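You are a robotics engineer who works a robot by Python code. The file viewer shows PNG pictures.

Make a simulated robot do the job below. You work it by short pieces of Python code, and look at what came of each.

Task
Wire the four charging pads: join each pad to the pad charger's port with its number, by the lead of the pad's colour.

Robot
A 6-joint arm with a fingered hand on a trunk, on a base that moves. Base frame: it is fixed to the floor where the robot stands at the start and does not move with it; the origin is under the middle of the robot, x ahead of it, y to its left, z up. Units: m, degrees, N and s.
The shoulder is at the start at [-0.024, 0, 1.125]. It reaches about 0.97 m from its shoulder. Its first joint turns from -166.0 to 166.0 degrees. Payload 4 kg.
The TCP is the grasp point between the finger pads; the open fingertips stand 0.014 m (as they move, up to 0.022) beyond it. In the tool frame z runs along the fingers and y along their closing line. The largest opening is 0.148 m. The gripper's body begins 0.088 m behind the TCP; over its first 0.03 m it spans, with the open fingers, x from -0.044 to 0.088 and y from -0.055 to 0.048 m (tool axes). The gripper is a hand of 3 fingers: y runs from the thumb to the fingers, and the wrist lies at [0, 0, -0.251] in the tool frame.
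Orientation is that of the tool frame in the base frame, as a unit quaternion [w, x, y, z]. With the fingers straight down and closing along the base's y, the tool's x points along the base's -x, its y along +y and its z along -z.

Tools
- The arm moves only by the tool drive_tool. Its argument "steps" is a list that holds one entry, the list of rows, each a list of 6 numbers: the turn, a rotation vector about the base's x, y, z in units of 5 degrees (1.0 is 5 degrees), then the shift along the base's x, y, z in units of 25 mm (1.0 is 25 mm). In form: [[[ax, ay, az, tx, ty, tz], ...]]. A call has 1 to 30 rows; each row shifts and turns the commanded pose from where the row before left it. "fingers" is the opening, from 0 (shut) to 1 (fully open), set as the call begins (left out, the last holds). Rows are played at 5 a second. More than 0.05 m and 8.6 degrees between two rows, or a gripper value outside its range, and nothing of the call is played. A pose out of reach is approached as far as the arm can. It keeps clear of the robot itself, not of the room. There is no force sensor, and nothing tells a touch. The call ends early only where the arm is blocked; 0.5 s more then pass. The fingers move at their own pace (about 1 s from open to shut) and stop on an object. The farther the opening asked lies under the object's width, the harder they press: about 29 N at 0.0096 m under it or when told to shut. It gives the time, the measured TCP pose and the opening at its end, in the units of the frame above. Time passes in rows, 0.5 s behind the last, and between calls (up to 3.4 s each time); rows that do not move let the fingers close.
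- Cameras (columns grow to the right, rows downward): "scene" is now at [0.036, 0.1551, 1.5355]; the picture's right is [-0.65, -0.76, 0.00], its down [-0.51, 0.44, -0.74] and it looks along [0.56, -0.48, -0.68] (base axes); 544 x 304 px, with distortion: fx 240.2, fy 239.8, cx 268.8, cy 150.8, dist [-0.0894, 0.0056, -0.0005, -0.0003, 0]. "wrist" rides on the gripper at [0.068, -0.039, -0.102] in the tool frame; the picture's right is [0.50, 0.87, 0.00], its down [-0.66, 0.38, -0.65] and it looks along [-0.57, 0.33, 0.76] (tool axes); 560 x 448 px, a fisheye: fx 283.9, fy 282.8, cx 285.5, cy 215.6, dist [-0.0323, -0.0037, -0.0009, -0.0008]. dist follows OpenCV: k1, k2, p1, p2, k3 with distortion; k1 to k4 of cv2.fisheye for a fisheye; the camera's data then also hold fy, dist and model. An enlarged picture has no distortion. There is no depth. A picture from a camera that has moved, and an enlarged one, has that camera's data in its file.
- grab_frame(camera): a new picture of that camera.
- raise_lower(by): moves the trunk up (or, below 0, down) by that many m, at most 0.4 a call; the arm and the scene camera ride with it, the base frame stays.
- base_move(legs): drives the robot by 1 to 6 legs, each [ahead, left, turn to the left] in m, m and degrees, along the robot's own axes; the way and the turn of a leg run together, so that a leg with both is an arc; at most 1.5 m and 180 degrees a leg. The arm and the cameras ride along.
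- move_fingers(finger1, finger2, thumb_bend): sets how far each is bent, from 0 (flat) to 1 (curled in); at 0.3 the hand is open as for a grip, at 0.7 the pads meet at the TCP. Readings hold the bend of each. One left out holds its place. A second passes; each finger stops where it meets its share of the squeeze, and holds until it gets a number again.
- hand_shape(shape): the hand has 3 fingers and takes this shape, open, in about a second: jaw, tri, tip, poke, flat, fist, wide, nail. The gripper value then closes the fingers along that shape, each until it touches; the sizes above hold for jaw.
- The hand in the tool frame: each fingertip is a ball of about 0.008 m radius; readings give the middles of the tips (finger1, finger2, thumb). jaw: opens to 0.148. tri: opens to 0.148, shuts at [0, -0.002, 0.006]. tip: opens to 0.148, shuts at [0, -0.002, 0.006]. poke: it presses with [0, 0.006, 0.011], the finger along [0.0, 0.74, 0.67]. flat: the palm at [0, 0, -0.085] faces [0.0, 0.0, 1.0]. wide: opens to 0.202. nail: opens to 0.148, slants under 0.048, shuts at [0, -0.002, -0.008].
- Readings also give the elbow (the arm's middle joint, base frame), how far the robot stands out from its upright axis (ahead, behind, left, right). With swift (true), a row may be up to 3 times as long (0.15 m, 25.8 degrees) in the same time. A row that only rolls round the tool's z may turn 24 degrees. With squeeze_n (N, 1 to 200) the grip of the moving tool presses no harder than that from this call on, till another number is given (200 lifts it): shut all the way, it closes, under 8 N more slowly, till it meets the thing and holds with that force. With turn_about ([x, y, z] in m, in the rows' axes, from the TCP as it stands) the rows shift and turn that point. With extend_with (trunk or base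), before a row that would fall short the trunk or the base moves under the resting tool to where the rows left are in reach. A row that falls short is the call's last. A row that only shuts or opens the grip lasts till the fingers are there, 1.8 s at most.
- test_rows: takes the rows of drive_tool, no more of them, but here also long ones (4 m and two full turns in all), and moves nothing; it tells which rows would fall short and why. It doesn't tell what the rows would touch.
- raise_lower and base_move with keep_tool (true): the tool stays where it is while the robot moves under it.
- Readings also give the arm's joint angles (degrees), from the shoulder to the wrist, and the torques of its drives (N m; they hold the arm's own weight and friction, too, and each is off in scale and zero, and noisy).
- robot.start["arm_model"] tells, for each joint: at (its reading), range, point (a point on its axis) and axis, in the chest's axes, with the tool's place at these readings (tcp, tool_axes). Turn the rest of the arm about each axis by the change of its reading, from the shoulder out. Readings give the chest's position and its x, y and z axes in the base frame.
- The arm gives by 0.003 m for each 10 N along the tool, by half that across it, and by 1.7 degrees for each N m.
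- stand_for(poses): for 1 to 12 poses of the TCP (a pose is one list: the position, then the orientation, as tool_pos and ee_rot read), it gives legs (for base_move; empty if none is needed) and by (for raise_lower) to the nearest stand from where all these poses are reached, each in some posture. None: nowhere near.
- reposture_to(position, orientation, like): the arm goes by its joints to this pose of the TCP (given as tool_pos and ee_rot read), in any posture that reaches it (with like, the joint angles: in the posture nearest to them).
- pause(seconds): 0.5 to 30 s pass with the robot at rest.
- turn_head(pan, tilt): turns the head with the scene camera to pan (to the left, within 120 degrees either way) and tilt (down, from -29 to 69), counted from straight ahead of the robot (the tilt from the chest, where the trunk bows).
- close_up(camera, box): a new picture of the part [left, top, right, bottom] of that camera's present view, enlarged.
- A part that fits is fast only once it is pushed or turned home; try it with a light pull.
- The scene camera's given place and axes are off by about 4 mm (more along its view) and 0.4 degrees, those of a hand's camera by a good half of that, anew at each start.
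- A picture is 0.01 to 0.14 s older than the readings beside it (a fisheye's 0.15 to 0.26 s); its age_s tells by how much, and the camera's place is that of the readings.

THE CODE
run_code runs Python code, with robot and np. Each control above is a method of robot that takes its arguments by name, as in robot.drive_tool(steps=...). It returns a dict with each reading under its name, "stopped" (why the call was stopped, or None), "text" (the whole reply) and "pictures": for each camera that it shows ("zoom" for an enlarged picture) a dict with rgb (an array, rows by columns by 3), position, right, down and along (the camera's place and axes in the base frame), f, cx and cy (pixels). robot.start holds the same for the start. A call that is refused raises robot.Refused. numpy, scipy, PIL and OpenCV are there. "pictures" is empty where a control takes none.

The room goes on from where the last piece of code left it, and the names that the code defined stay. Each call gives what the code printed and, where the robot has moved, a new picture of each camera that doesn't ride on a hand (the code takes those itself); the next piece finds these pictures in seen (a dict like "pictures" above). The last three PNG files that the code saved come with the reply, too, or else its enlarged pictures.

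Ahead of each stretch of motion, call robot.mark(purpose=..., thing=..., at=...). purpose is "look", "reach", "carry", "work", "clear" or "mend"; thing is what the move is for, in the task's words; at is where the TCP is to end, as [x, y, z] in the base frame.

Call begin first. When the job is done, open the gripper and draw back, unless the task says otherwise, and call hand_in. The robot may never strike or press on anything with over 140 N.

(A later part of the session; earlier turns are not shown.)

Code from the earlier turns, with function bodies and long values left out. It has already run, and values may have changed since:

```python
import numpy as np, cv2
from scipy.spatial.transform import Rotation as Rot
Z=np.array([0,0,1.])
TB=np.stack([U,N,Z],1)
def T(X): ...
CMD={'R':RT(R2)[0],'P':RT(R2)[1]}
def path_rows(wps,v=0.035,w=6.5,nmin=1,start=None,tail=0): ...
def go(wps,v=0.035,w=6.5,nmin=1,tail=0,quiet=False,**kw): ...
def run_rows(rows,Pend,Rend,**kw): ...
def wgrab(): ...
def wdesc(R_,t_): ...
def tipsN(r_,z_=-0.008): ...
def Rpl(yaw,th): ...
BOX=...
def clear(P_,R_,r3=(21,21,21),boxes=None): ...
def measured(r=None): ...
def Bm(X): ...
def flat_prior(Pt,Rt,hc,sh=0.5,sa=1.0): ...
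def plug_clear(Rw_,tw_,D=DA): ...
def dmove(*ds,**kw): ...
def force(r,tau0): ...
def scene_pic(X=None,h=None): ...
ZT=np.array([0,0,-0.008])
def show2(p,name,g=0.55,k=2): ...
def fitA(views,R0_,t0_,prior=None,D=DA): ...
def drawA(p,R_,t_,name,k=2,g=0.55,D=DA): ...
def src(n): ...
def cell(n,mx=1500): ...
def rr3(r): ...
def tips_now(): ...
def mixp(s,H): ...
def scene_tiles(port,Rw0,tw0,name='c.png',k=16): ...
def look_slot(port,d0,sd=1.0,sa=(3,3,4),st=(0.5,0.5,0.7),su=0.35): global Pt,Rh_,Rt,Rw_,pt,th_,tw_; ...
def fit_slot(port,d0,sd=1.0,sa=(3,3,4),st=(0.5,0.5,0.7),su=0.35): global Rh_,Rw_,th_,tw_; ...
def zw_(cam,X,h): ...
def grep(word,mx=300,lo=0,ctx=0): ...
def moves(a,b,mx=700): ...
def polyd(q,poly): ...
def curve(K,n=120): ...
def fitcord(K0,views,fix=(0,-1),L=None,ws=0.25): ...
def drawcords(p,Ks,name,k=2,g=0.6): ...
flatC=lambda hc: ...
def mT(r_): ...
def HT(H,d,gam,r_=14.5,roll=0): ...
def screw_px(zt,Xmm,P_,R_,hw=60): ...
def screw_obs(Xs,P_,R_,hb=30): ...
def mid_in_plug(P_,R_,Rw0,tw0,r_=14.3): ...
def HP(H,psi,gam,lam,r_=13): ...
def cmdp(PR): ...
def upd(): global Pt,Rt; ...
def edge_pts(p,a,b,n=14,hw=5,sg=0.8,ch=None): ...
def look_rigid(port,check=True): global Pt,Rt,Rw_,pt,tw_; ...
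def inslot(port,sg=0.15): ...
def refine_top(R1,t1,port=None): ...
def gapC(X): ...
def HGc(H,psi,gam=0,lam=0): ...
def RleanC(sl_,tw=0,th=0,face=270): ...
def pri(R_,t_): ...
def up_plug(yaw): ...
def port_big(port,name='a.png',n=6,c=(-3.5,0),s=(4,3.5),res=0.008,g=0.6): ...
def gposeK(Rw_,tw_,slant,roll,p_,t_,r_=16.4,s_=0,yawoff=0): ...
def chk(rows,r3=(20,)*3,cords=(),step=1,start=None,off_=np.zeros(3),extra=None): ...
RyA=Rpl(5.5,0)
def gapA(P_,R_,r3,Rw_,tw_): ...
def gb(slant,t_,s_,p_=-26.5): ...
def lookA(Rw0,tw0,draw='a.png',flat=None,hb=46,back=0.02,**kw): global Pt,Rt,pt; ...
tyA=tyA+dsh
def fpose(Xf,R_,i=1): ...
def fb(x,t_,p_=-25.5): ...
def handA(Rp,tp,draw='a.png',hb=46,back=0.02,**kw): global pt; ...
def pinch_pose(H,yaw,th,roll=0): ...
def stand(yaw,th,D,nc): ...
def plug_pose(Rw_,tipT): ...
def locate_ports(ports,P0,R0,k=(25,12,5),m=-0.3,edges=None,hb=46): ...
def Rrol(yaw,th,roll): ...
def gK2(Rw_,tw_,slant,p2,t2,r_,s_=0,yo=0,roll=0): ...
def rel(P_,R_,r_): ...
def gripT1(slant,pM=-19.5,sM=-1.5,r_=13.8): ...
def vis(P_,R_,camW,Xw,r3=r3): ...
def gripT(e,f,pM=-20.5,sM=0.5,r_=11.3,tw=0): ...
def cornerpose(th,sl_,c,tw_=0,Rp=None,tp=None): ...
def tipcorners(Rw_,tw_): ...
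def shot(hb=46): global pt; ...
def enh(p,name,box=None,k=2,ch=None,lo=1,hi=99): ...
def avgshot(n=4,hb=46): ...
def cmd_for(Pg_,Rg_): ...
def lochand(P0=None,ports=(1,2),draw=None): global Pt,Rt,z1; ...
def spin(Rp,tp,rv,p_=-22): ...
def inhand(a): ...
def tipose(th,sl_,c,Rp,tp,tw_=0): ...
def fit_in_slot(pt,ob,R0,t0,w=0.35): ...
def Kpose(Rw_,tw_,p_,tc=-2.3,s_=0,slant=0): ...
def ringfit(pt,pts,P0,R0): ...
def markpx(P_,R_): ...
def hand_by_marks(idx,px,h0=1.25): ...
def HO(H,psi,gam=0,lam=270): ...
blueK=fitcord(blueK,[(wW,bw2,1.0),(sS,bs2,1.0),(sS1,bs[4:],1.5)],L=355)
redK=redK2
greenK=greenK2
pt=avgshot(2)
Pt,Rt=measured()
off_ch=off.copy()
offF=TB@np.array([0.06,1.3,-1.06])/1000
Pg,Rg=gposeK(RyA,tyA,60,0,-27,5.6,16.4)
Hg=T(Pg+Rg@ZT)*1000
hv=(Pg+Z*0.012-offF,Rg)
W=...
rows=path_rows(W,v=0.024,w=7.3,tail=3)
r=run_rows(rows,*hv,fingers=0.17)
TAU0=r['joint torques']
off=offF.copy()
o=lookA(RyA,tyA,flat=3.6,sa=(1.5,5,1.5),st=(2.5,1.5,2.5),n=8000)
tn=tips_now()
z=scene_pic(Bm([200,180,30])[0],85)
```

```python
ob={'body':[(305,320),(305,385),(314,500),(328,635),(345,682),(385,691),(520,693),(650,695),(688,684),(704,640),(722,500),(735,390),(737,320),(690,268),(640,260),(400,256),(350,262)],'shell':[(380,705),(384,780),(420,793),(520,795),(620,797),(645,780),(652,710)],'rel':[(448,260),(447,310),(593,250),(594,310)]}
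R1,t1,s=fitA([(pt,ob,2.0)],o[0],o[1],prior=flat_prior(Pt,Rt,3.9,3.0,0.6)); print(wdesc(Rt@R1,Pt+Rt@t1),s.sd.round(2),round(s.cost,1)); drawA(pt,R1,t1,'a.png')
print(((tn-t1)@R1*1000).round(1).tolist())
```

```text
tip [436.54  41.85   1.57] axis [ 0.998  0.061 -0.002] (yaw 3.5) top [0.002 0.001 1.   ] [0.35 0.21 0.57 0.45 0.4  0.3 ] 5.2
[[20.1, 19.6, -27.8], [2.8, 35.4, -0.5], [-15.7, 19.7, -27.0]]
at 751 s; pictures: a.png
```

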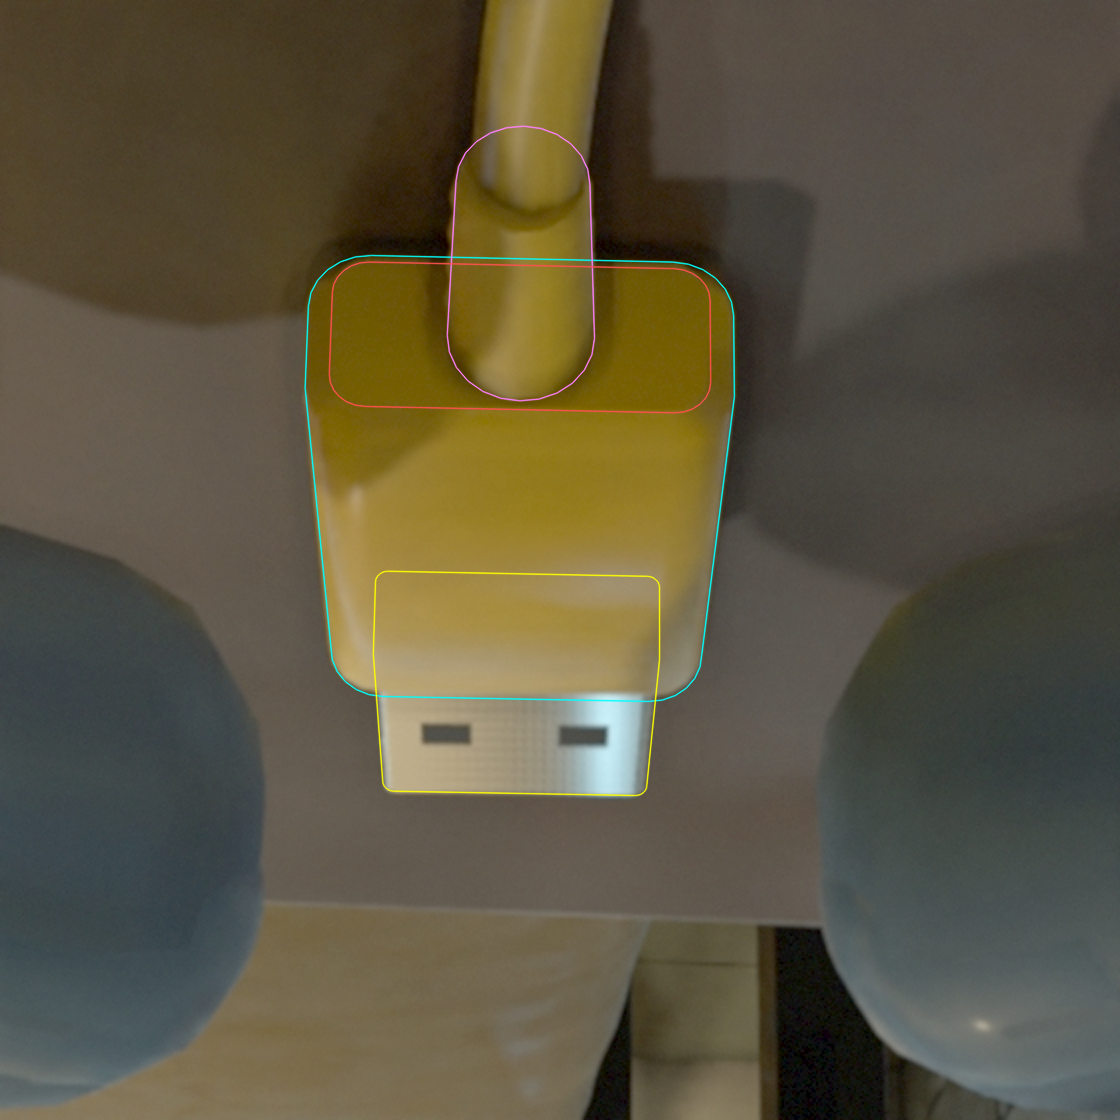

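```python
Ry1,ty1=Rt@R1,Pt+Rt@t1
Rg=Rot.from_rotvec(Z*np.radians(-1.6)).as_matrix()@Rt; mid=(tn[0]+tn[2])/2
Pg=ty1+Ry1@np.array([0,5.0,-28.6])/1000-Rg@mid
g=cmd_for(Pg,Rg); print((g[0]-CMD['P'])@TB*1000)
r=go([(g[0]+Z*0.007,g[1]),g],v=0.005,w=2,tail=3); print((force(r,TAU0)@TB).round(1))
o=lookA(Ry1,ty1,flat=1.6,sa=(1,2,1),st=(1.0,1.0,1.0)); tn=tips_now(); print(((tn-o[1])@o[0]*1000).round(1).tolist())
```

```text
[ -1.0692  -2.6367 -14.6676]
t 752.5 tcp(T) [420.6553  40.9485   6.    ] err mm(T) [0.636  2.022  0.7323] rot err [-0.0423 -0.2431 -0.1599] stopped None
 bend [0.69, 0.69, 0.56] tips [[0.0173, 0.011, -0.0076], [-0.0179, 0.0095, -0.0074], [0.0, -0.0198, -0.0082]] 
 q [8.2, 39.2, 0.0, 121.6, -80.8, 28.8, 96.0] tau [1.7, -17.34, 0.01, -2.01, 0.01, -0.06, -0.07]
[-0.7 -0.4  3.1]
tip [11.01  6.11 10.8 ] slant -40.62 lean 48.33 roll -41.12 score 80/114
tip [11.01  6.11 10.8 ] slant -40.62 lean 48.33 roll -41.12 score 80/114
tip [11.01  6.11 10.8 ] slant -40.62 lean 48.33 roll -41.12 score 80/114
 tips in plug [[17.9, 4.8, -28.4], [-0.9, 19.6, -2.6], [-17.4, 5.1, -29.0]] sd [0.16 0.09 0.21] [0.3 0.2 0.2]
tip [436.34  41.5    1.22] axis [ 0.998  0.064 -0.001] (yaw 3.7) top [0.001 0.001 1.   ]
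[[18.6, 6.2, -27.2], [0.3, 21.2, -1.5], [-16.7, 5.7, -28.0]]
at 753 s; pictures: scene, a.png
```

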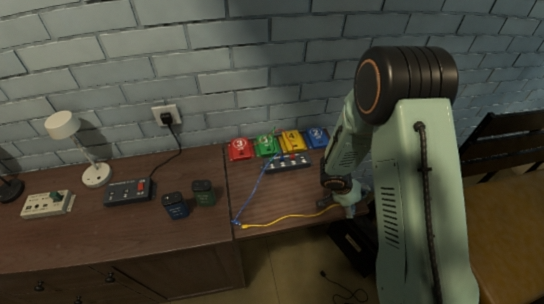

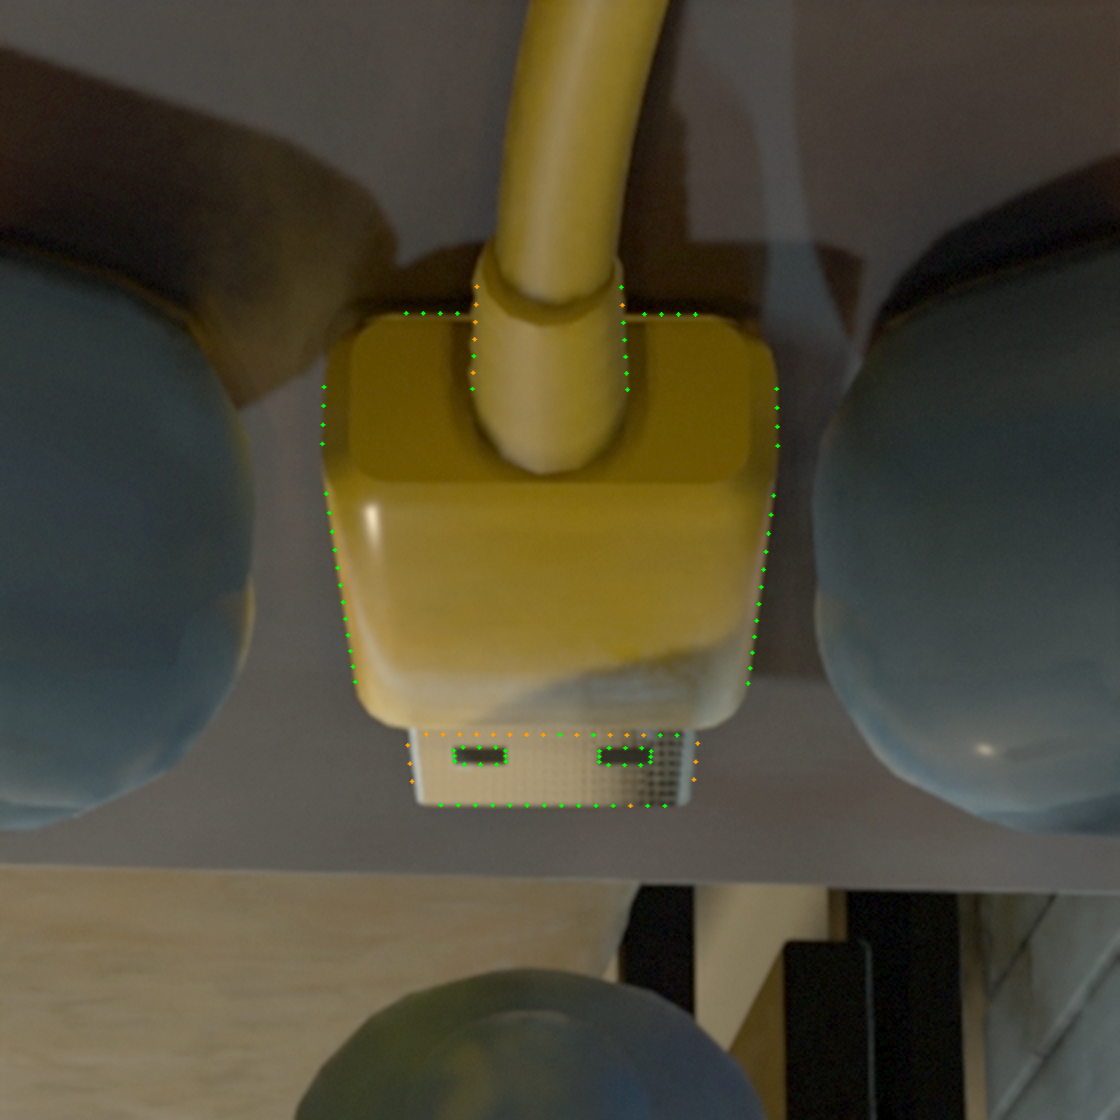

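```python
Ry1,ty1=Rt@o[0],Pt+Rt@o[1]
r=dmove([0,0,0],tail=3,fingers=0.075,squeeze_n=4.5)
o=lookA(Ry1,ty1,sa=(3,3,3),st=(0.8,0.8,1.0)); tn=tips_now(); print(((tn-o[1])@o[0]*1000).round(1).tolist(),rr3(r),(force(r,TAU0)@TB).round(1))
```

```text
t 753.5 tcp(T) [422.0739  40.7548   5.5   ] err mm(T) [2.0546 1.8283 0.2323] rot err [-0.0423 -0.2431 -0.1599] stopped None
 bend [0.71, 0.73, 0.58] tips [[0.014, 0.0087, -0.008], [-0.0117, 0.0071, -0.0102], [0.0006, -0.0173, -0.0077]] 
 q [8.2, 39.3, 0.0, 121.6, -81.0, 28.8, 96.2] tau [2.0, -17.85, 0.53, -2.52, -0.22, 0.29, -0.04]
tip [12.49  8.91 12.27] slant -43.39 lean 47.33 roll -37.17 score 61/86
tip [12.6   9.03 12.45] slant -43.83 lean 47.02 roll -36.99 score 61/87
tip [12.6   9.03 12.46] slant -43.83 lean 47.02 roll -36.98 score 60/86
 tips in plug [[15.1, 5.8, -30.6], [1.9, 18.7, -12.5], [-14.1, 5.8, -30.6]] sd [0.39 0.22 0.52] [0.4 0.3 0.2]
tip [439.51  40.02   1.3 ] axis [0.999 0.03  0.012] (yaw 1.7) top [-0.011 -0.032  0.999]
[[16.4, 6.7, -29.4], [2.6, 19.5, -11.2], [-13.2, 7.3, -29.2]] [16.5 13.7 17.3] [ 0.2 -1.3  1.8]
at 754 s; pictures: scene, a.png
```

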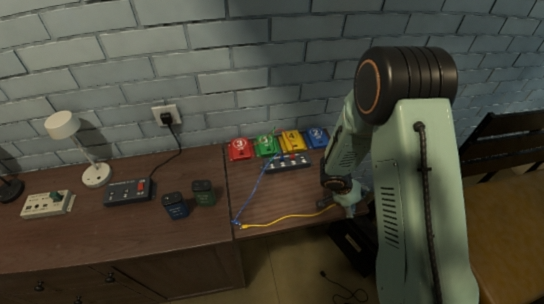

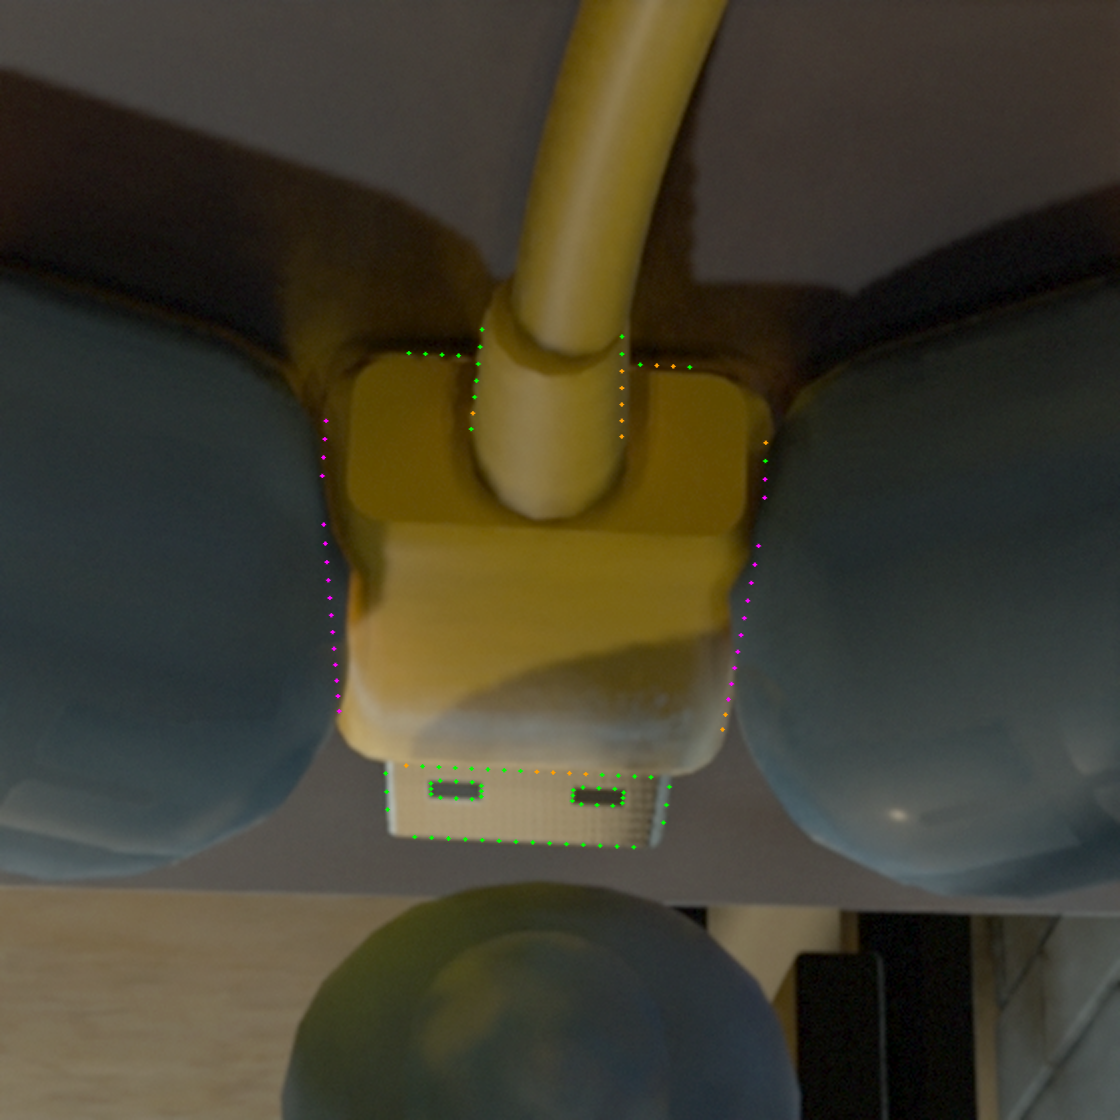

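```python
RpA,tpA=o[0],o[1]
robot.mark(purpose='carry',thing="yellow lead's wide plug to the charger's right end, to take it lengthwise",at=[float(x) for x in Bm([362,252,20])[0]])
r=dmove([0,0,2],[0,0.5,4],[-0.5,2.5,5],[-0.5,2,3],tail=2)
o=handA(RpA,tpA,piv=-0.029,sa=(12,4,4)); tn=tips_now(); print(((tn-o[1])@o[0]*1000).round(1).tolist())
```

```text
t 754.8 tcp(T) [420.2161  46.1472  20.6   ] err mm(T) [1.1968 2.2208 1.3323] rot err [-0.1141 -0.1589 -0.1776] stopped None
 bend [0.71, 0.73, 0.58] tips [[0.014, 0.0087, -0.008], [-0.0106, 0.0066, -0.0104], [0.0006, -0.0173, -0.0077]] 
 q [7.9, 37.5, 0.0, 121.2, -76.8, 29.4, 91.8] tau [1.86, -18.6, 0.2, -2.55, -0.27, 0.2, -0.02]
tip [11.4   8.51 10.31] slant -44.25 lean 46.72 roll -36.95 score 56/85
tip [11.5   8.53 10.43] slant -44.10 lean 46.94 roll -36.95 score 55/84
tip [11.5   8.56 10.44] slant -44.27 lean 46.82 roll -36.88 score 55/87
 tips in plug [[14.9, 4.8, -28.9], [1.9, 17.2, -11.7], [-14.4, 4.6, -28.4]] sd [0.38 0.22 0.51] [0.4 0.3 0.2]
tip [436.54  44.74  16.34] axis [1.    0.018 0.01 ] (yaw 1.0) top [-0.009 -0.026  1.   ] [16.5 12.5 17.3]
[[16.2, 5.8, -27.7], [3.1, 18.0, -10.0], [-13.3, 6.1, -27.1]]
at 755 s; pictures: scene, a.png
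```

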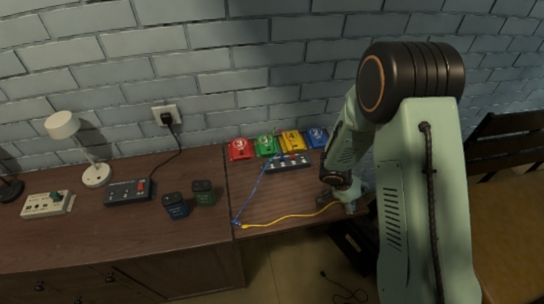

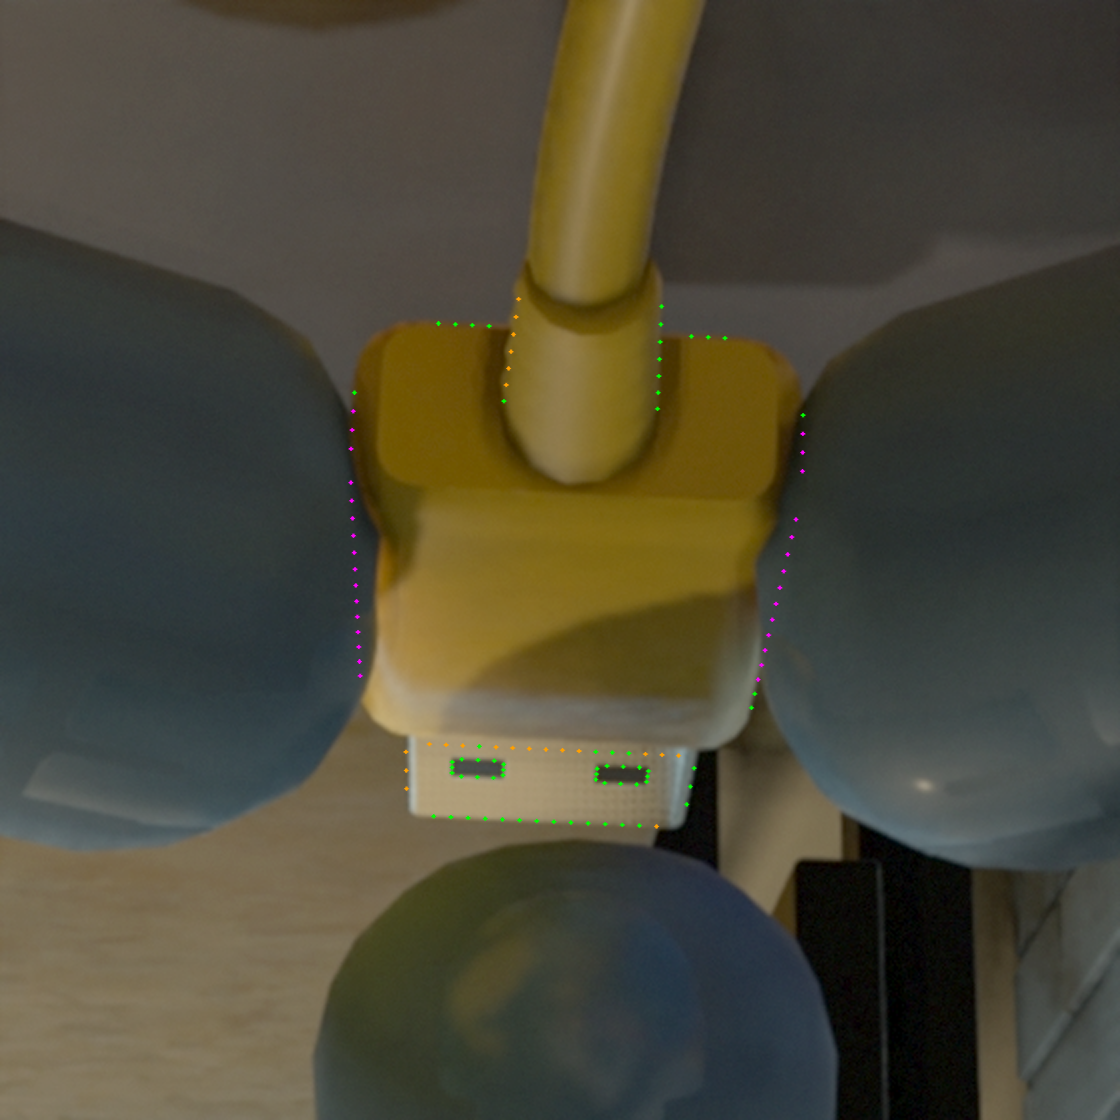

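```python
RpA,tpA=o[0],o[1]
XP=np.array([0,6.0,-28.0])/1000
wps=[pinch_pose([400,90,34],10,5),pinch_pose([385,155,48],23,14),pinch_pose([372,205,62],30,22),pinch_pose([365,241,78],28,30),pinch_pose([358,252,68],26,33),pinch_pose([357,253,48],26,35)]
rows=path_rows(wps,v=0.013,w=4,tail=3); chk(rows,(16.3,12.5,16.3),[redK,blueK],off_=off,step=3,extra=lambda P_,R_:plug_clear(R_@RpA,P_+R_@tpA))
r=run_rows(rows,*wps[-1])
off=off_ch.copy()
o=handA(RpA,tpA,piv=-0.028,sa=(14,4,4),n=8000); z=scene_pic(Bm([200,150,30])[0],90); show2(z,'c.png',0.6,2); show2(wgrab(),'b.png',0.7,2)
```

```text
[414.  50.  26.] {'table': 13.7} [(174.1, 16), (181.1, 62)] [  8.  37.   0. 121. -77.  28.  90.] {}
[408.  85.  35.] {'table': 22.3} [(143.6, 12), (158.5, 62)] [  9.  37.   0. 116. -65.  25.  70.] {}
[400. 121.  42.] {'table': 30.3} [(113.1, 12), (136.3, 62)] [ 10.  37.   0. 110. -47.  24.  45.] {}
[391. 157.  49.] {'table': 38.3} [(85.1, 12), (116.3, 62)] [ 11.  38.   0. 103. -28.  25.  18.] {}
[382. 193.  58.] {'table': 48.1} [(61.7, 12), (97.2, 62)] [ 11.  41.   0.  93. -11.  33.  -3.] {}
[374. 229.  70.] {'table': 61.4} [(53.5, 12), (86.6, 62)] [ 12.  46.   0.  79.  -1.  45. -14.] {}
[364. 255.  62.] {'table': 53.0} [(54.2, 12), (79.5, 62)] [ 13.  53.   0.  66.   6.  56. -16.] {}
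[363. 257.  47.] {'table': 36.8} [(55.7, 62), (74.1, 62)] [ 13.  55.   0.  64.   7.  57. -17.] {}
rows 24 bad 0
t 759.7 tcp(T) [362.6793 255.8898  41.7   ] err mm(T) [0.385  0.6377 1.9668] rot err [ 0.1567 -0.4922 -0.3762] stopped None
 bend [0.71, 0.73, 0.58] tips [[0.014, 0.0083, -0.0083], [-0.0106, 0.0066, -0.0104], [0.0006, -0.0173, -0.0077]] 
 q [13.0, 55.1, 0.0, 63.8, 7.0, 57.1, -16.1] tau [2.29, -25.71, 0.68, -5.45, 0.03, -0.21, -0.09]
tip [14.75  9.98 12.06] slant -51.27 lean 51.54 roll -32.70 score 56/84
tip [14.75  9.98 12.07] slant -51.26 lean 51.55 roll -32.70 score 55/83
tip [14.74  9.98 12.05] slant -51.26 lean 51.54 roll -32.71 score 56/84
 tips in plug [[14.6, 8.7, -32.1], [1.3, 18.6, -13.7], [-14.3, 7.7, -32.1]] sd [0.37 0.2  0.44] [0.4 0.3 0.2]
tip [377.27 262.19  27.2 ] axis [ 0.779  0.407 -0.477] (yaw 27.6) top [0.421 0.224 0.879] [16.3 12.5 17.3]
at 760 s; pictures: scene, a.png, c.png, b.png
```

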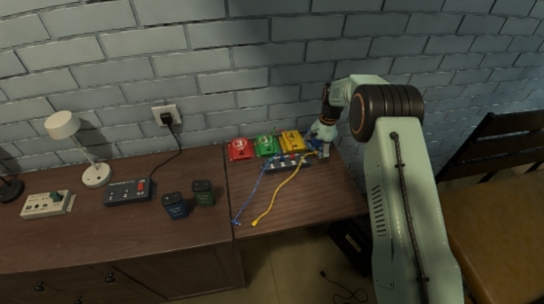

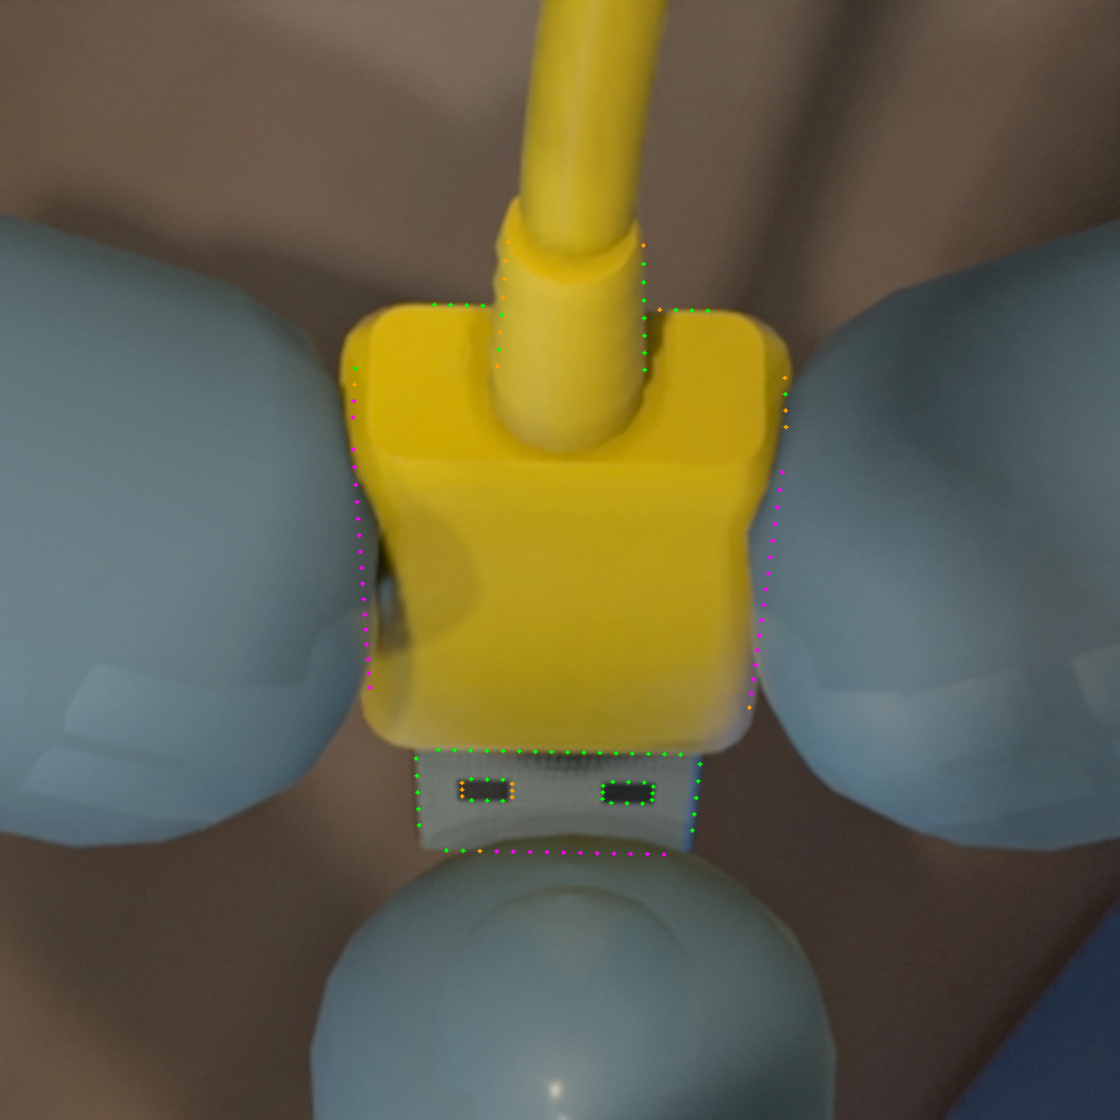

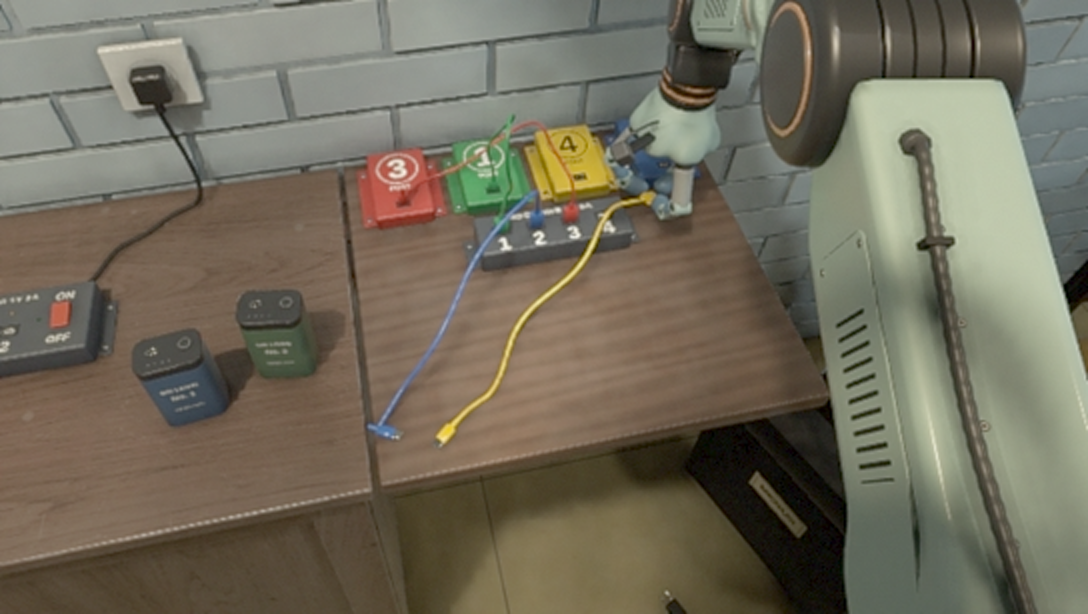

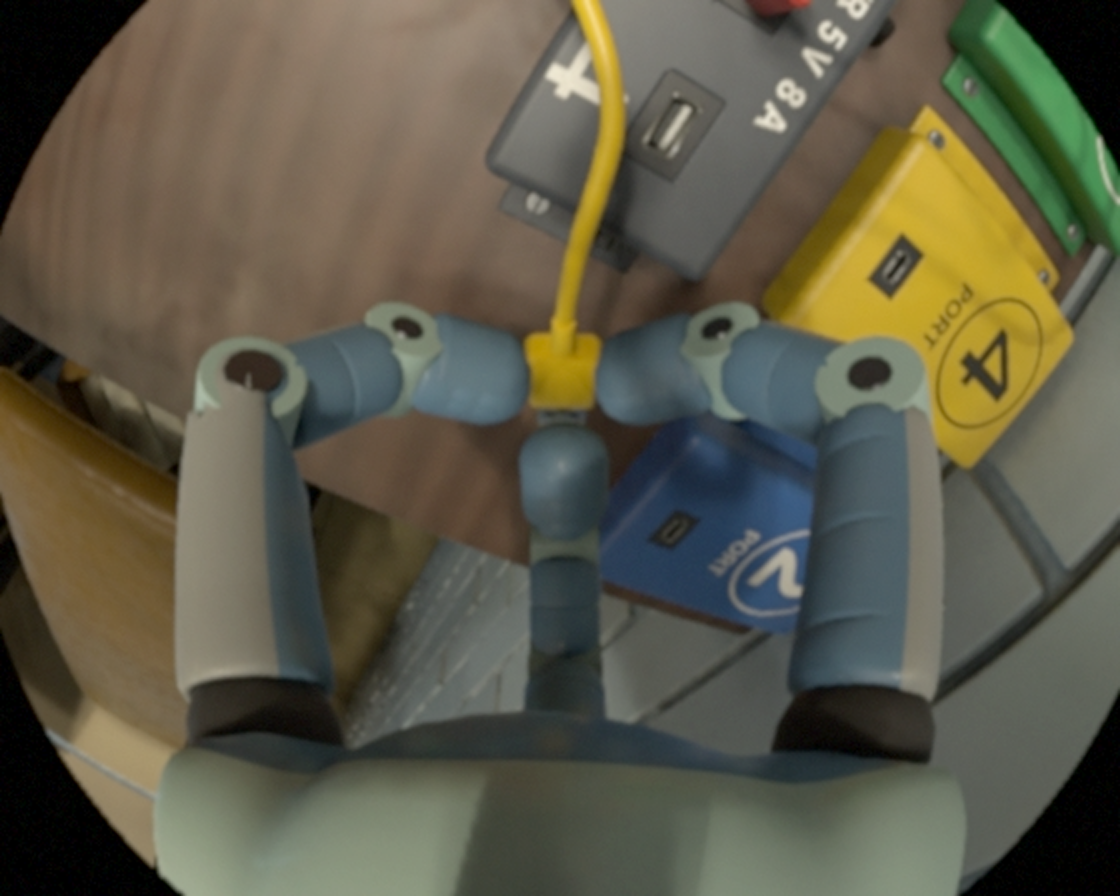

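```python
ob={'body':[(341,365),(348,338),(372,312),(410,304),(470,305),(680,311),(740,313),(775,332),(790,365),(362,705),(372,730),(400,747),(715,751),(745,738),(752,710)],'rear':[(410,459),(480,460),(650,463),(720,463)],'shell':[(416,760),(419,840),(440,850),(680,851),(693,840),(701,765)],'rel':[(497,250),(495,360),(643,250),(648,360)]}
R1,t1,s=fitA([(pt,ob,2.0)],RpA,tpA); Rt=measured()[1]; Pt=CMD['P']+off; print(wdesc(Rt@R1,Pt+Rt@t1),s.sd.round(2),round(s.cost,1))
tn=tips_now(); print(((tn-t1)@R1*1000).round(1).tolist()); drawA(pt,R1,t1,'a.png')
z=scene_pic(Bm([310,225,30])[0],26); show2(z,'c.png',0.6,2); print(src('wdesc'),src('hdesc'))
```

```text
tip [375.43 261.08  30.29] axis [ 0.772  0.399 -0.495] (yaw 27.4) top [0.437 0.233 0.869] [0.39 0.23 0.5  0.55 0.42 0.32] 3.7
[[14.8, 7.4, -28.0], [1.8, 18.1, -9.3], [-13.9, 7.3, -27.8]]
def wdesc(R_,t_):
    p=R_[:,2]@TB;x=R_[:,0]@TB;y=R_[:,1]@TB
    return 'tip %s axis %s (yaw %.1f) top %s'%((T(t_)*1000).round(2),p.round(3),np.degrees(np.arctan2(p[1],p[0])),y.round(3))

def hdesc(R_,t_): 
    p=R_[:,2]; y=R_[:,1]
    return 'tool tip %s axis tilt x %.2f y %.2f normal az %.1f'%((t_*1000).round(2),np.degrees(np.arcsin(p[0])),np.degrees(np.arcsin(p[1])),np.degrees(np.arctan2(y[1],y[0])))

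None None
at 760 s; pictures: scene, a.png, c.png
```

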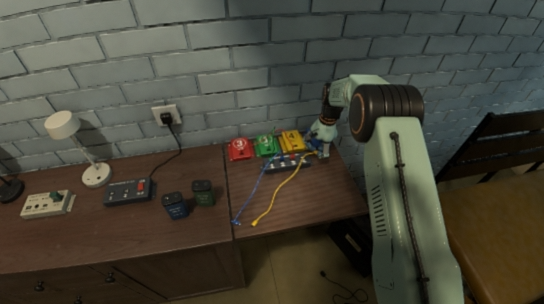

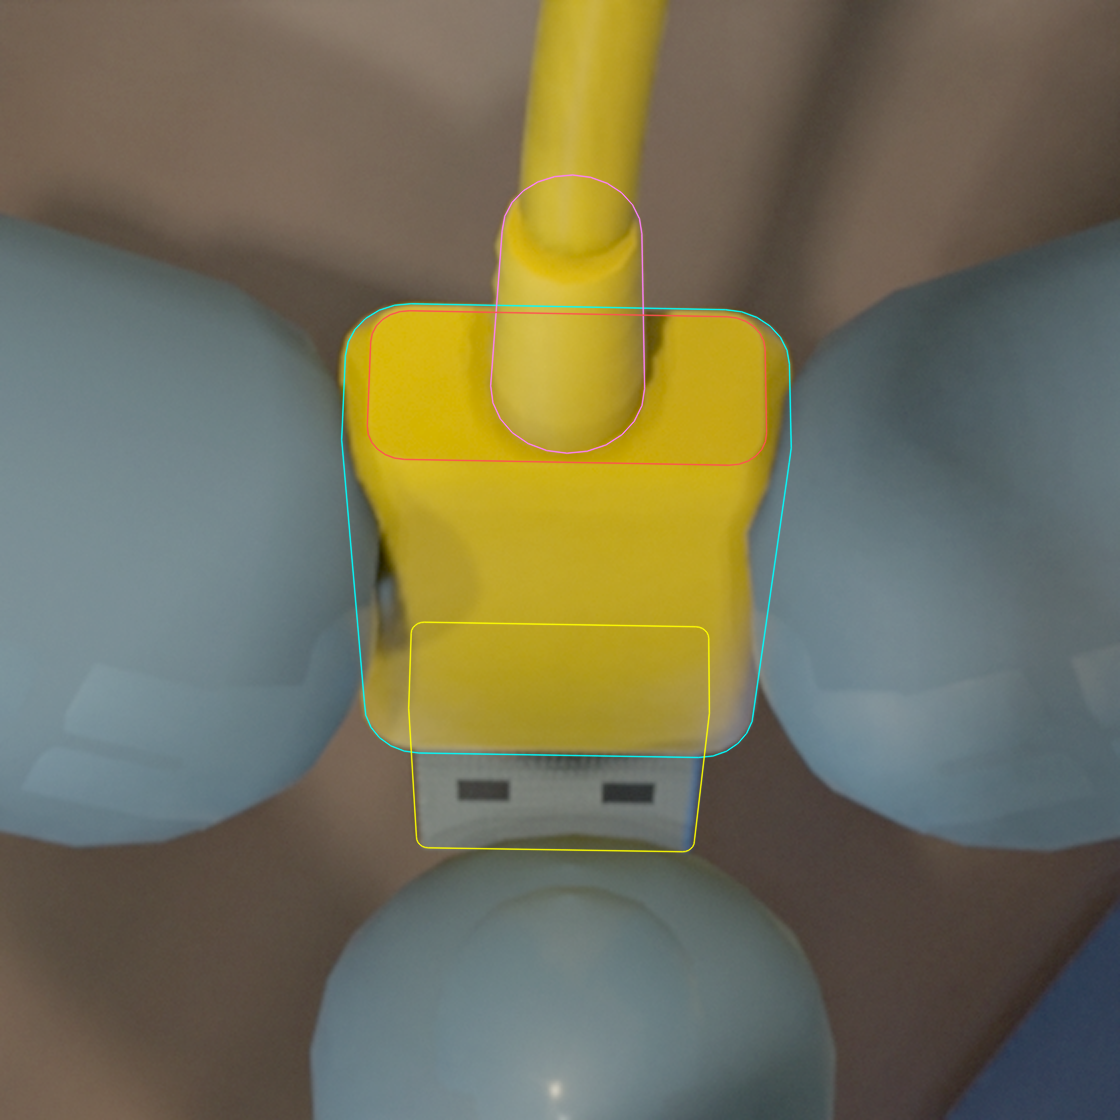

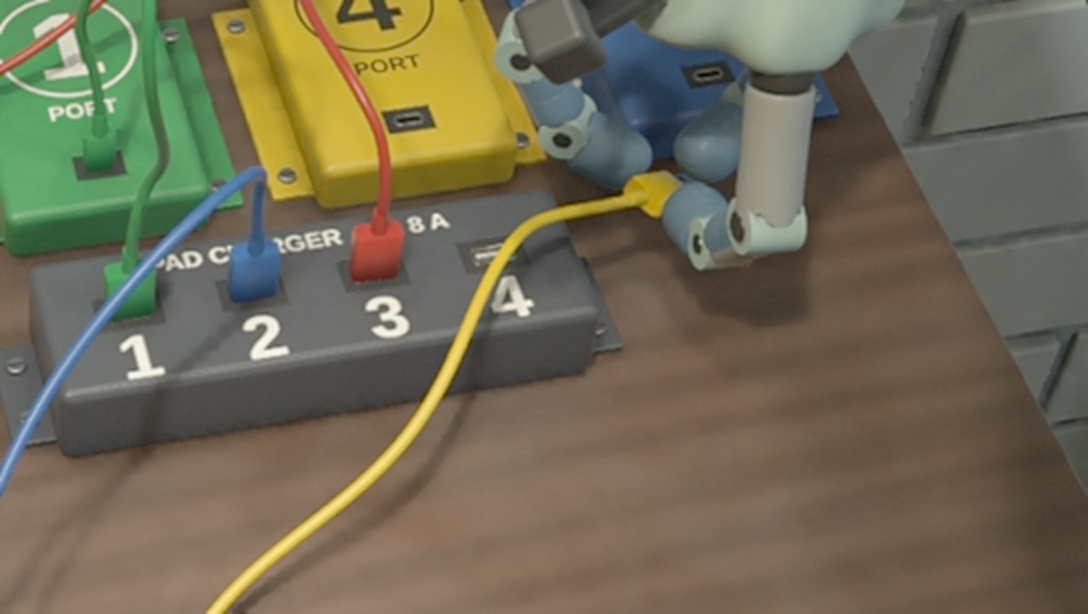

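```python
RpA,tpA=R1,t1
print(BOX)
for tip,yw,th in (([375,268,6],27,30),([373,266,5],27,31),([373,262,5],24,31),([372,266,5],30,32)):
    g0=plug_pose(Rpl(yw,th),tip); print(tip,yw,th,clear(g0[0]+off,g0[1],(16.3,12.5,17.3)),clear(g0[0]+off,g0[1],(22.5,)*3))
    Rf_,tf_=Rpl(yw,34),Bm([tip[0]-1,tip[1],2.0])[0]
    for sl_ in (28,35):
        P_,R_=gK2(Rf_,tf_,sl_,-15.5,12.8,16.0,0,0); X=(P_+tipsN(0.016)@R_.T-tf_)@Rf_*1000
        print('   ',sl_,X[0].round(1),clear(P_,R_,(20,)*3),clear(P_,R_,(15,)*3))
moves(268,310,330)
```

```text
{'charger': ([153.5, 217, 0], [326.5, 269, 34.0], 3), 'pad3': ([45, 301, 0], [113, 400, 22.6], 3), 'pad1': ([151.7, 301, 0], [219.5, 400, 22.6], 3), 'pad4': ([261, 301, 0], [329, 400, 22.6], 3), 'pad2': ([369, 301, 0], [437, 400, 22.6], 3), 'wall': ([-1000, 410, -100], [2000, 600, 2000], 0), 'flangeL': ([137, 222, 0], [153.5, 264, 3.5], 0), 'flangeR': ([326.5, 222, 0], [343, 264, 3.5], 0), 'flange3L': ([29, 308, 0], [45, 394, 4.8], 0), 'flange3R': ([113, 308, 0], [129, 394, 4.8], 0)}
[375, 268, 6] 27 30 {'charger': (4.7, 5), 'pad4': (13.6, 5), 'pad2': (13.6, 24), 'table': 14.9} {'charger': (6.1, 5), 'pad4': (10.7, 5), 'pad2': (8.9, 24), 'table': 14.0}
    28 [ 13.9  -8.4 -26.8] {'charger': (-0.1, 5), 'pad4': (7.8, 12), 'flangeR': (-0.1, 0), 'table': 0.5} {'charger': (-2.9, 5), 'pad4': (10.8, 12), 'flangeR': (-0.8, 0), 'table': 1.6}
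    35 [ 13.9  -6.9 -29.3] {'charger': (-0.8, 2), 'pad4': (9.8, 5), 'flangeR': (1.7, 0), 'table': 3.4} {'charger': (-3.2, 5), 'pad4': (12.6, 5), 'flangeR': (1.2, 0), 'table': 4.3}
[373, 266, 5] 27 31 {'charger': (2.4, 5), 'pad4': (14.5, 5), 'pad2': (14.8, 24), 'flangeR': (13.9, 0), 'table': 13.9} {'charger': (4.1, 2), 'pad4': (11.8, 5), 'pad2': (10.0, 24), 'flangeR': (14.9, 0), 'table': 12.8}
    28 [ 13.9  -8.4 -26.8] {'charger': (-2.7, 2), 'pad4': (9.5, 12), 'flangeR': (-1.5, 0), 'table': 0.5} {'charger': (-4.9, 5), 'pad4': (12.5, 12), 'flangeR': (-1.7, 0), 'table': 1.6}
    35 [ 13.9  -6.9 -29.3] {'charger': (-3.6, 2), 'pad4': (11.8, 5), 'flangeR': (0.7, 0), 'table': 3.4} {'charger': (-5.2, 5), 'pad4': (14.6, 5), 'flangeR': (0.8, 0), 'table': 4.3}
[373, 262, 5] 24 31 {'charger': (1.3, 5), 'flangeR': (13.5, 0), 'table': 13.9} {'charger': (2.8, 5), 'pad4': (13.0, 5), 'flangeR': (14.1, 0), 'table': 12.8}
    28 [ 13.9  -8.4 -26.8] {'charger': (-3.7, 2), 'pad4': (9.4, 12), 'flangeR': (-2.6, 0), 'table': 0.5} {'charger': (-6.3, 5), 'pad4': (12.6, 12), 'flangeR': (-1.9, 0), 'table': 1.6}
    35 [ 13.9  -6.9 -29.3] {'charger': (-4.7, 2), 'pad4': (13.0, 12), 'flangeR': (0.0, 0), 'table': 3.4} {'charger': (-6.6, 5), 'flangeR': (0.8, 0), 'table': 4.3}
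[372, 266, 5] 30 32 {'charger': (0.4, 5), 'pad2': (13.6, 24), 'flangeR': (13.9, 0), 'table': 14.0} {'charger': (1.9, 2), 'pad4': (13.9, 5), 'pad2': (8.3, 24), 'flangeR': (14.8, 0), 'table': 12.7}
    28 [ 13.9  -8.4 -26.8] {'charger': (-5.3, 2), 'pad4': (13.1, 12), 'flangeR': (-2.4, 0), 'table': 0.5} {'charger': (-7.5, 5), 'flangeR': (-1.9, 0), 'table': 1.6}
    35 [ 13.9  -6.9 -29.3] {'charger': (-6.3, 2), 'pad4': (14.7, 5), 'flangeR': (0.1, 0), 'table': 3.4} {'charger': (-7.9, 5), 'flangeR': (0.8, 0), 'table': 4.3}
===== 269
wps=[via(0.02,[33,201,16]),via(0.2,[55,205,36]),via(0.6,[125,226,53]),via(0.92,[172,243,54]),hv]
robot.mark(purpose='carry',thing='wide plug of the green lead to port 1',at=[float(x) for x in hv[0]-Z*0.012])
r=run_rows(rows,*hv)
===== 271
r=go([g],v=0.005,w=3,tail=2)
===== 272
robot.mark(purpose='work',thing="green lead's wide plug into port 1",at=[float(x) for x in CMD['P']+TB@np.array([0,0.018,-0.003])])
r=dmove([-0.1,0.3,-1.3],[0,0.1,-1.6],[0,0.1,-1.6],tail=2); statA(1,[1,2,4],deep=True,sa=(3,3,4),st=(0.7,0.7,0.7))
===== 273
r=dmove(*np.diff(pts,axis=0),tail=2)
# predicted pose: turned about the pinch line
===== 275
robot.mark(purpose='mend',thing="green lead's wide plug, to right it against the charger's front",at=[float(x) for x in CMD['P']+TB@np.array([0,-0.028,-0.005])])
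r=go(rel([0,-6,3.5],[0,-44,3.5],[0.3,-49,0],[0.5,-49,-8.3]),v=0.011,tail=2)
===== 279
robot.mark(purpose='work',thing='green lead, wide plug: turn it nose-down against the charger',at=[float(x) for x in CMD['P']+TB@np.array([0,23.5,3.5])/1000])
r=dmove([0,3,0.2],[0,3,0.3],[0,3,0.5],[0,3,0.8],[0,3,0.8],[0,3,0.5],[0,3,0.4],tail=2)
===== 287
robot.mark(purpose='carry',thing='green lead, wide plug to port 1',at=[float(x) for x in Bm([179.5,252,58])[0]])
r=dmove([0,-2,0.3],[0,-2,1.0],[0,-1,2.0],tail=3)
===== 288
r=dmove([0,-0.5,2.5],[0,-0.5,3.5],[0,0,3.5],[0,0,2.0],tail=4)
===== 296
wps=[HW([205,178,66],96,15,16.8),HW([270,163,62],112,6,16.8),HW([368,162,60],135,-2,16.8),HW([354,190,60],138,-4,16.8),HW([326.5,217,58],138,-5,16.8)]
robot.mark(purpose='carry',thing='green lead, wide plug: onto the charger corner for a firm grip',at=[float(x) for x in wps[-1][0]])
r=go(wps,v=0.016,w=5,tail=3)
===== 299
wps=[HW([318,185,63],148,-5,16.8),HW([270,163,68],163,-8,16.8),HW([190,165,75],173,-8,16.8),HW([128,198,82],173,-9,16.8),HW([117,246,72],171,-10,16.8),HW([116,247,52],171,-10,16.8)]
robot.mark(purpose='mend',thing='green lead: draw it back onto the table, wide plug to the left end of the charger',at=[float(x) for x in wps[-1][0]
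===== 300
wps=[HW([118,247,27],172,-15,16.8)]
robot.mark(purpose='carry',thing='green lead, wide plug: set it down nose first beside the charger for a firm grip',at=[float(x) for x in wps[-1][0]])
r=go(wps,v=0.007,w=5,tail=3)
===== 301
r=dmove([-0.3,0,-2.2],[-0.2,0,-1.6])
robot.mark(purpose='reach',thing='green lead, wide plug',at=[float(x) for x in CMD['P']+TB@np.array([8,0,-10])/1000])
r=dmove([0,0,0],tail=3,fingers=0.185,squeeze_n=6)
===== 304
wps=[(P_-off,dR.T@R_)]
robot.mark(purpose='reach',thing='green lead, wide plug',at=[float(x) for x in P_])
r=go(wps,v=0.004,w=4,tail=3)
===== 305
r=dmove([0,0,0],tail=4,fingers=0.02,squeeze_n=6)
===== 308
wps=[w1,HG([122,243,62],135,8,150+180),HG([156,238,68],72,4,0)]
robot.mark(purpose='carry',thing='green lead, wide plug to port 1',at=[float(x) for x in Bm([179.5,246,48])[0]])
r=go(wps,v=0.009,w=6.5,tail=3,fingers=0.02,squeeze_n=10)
at 760 s; pictures: none, as the robot has not moved
```

```python
for tip,yw in (([377,272],25),([378,272],25),([377,275],27),([376,277],27),([378,275],24),([377,278],25)):
    th=np.degrees(np.arctan(34/((tip[0]-326.5)/np.cos(np.radians(yw)))))+2
    g0=plug_pose(Rpl(yw,30),tip+[4]); print(tip,yw,round(th,1),clear(g0[0]+off,g0[1],(22.5,)*3))
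    Rf_,tf_=Rpl(yw,th),Bm([tip[0],tip[1],2.0])[0]
    for sl_,yo in ((33,0),(33,-5)):
        P_,R_=gK2(Rf_,tf_,sl_,-15.0,12.8,16.0,0,yo); X=(P_+tipsN(0.016)@R_.T-tf_)@Rf_*1000
        print('   ',sl_,yo,X[0].round(1),clear(P_,R_,(20,)*3),clear(P_,R_,(15,)*3))
```

```text
[377, 272] 25 33.4 {'charger': (11.7, 5), 'pad4': (5.6, 5), 'pad2': (5.3, 24), 'table': 12.0}
    33 0 [ 13.9  -7.3 -28.1] {'charger': (5.6, 5), 'pad4': (3.8, 5), 'flangeR': (4.1, 43), 'table': 1.9} {'charger': (3.2, 5), 'pad4': (6.8, 5), 'flangeR': (3.7, 0), 'table': 2.9}
    33 -5 [ 14.9  -7.3 -26.8] {'charger': (6.9, 50), 'pad4': (-0.6, 9), 'flangeR': (3.5, 43), 'table': 1.1} {'charger': (4.4, 50), 'pad4': (2.7, 12), 'flangeR': (4.4, 0), 'table': 2.3}
[378, 272] 25 32.9 {'charger': (12.0, 5), 'pad4': (5.8, 5), 'pad2': (5.3, 24), 'table': 12.0}
    33 0 [ 13.9  -7.3 -28.1] {'charger': (5.6, 5), 'pad4': (3.8, 5), 'flangeR': (4.5, 43), 'table': 1.7} {'charger': (3.3, 5), 'pad4': (6.9, 5), 'flangeR': (3.8, 0), 'table': 2.7}
    33 -5 [ 14.9  -7.3 -26.8] {'charger': (7.2, 50), 'pad4': (-0.7, 9), 'flangeR': (3.6, 43), 'table': 0.8} {'charger': (4.7, 50), 'pad4': (2.4, 12), 'flangeR': (4.6, 43), 'table': 2.1}
[377, 275] 27 33.0 {'charger': (12.9, 5), 'pad4': (4.6, 5), 'pad2': (1.8, 24), 'table': 12.0}
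    33 0 [ 13.9  -7.3 -28.1] {'charger': (6.7, 5), 'pad4': (2.7, 5), 'flangeR': (5.0, 43), 'table': 1.7} {'charger': (4.3, 5), 'pad4': (5.5, 5), 'flangeR': (4.9, 0), 'table': 2.7}
    33 -5 [ 14.9  -7.3 -26.8] {'charger': (7.1, 50), 'pad4': (-1.4, 8), 'flangeR': (4.0, 43), 'table': 0.9} {'charger': (4.9, 50), 'pad4': (1.9, 8), 'flangeR': (4.9, 43), 'table': 2.1}
[376, 277] 27 33.5 {'charger': (14.5, 2), 'pad4': (3.3, 5), 'pad2': (0.1, 24), 'table': 12.0}
    33 0 [ 13.9  -7.3 -28.1] {'charger': (8.5, 2), 'pad4': (0.6, 5), 'pad2': (14.4, 24), 'flangeR': (4.7, 43), 'table': 2.0} {'charger': (6.1, 5), 'pad4': (3.4, 5), 'pad2': (14.7, 24), 'flangeR': (5.4, 43), 'table': 3.0}
    33 -5 [ 14.9  -7.3 -26.8] {'charger': (5.4, 50), 'pad4': (-3.3, 8), 'pad2': (14.7, 24), 'flangeR': (3.9, 43), 'table': 1.1} {'charger': (3.6, 50), 'pad4': (-0.1, 8), 'pad2': (14.8, 24), 'flangeR': (4.8, 43), 'table': 2.3}
[378, 275] 24 33.1 {'pad4': (3.6, 5), 'pad2': (3.0, 24), 'table': 12.0}
    33 0 [ 13.9  -7.3 -28.1] {'charger': (9.1, 50), 'pad4': (-0.1, 5), 'flangeR': (4.0, 43), 'table': 1.8} {'charger': (6.9, 50), 'pad4': (3.1, 5), 'flangeR': (4.9, 43), 'table': 2.8}
    33 -5 [ 14.9  -7.3 -26.8] {'charger': (4.1, 50), 'pad4': (-4.5, 8), 'flangeR': (3.3, 43), 'table': 0.9} {'charger': (2.2, 50), 'pad4': (-1.1, 8), 'flangeR': (4.4, 43), 'table': 2.1}
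[377, 278] 25 33.4 {'pad4': (2.3, 5), 'pad2': (0.1, 24), 'table': 12.0}
    33 0 [ 13.9  -7.3 -28.1] {'charger': (8.0, 50), 'pad4': (-2.2, 5), 'pad2': (14.0, 24), 'flangeR': (4.1, 43), 'table': 1.9} {'charger': (6.1, 50), 'pad4': (0.8, 5), 'pad2': (14.1, 24), 'flangeR': (5.0, 43), 'table': 2.9}
    33 -5 [ 14.9  -7.3 -26.8] {'charger': (3.0, 50), 'pad4': (-6.4, 8), 'pad2': (14.3, 24), 'flangeR': (3.5, 43), 'table': 1.1} {'charger': (1.7, 50), 'pad4': (-3.0, 8), 'pad2': (14.3, 24), 'flangeR': (4.5, 43), 'table': 2.3}
at 760 s; pictures: none, as the robot has not moved
```

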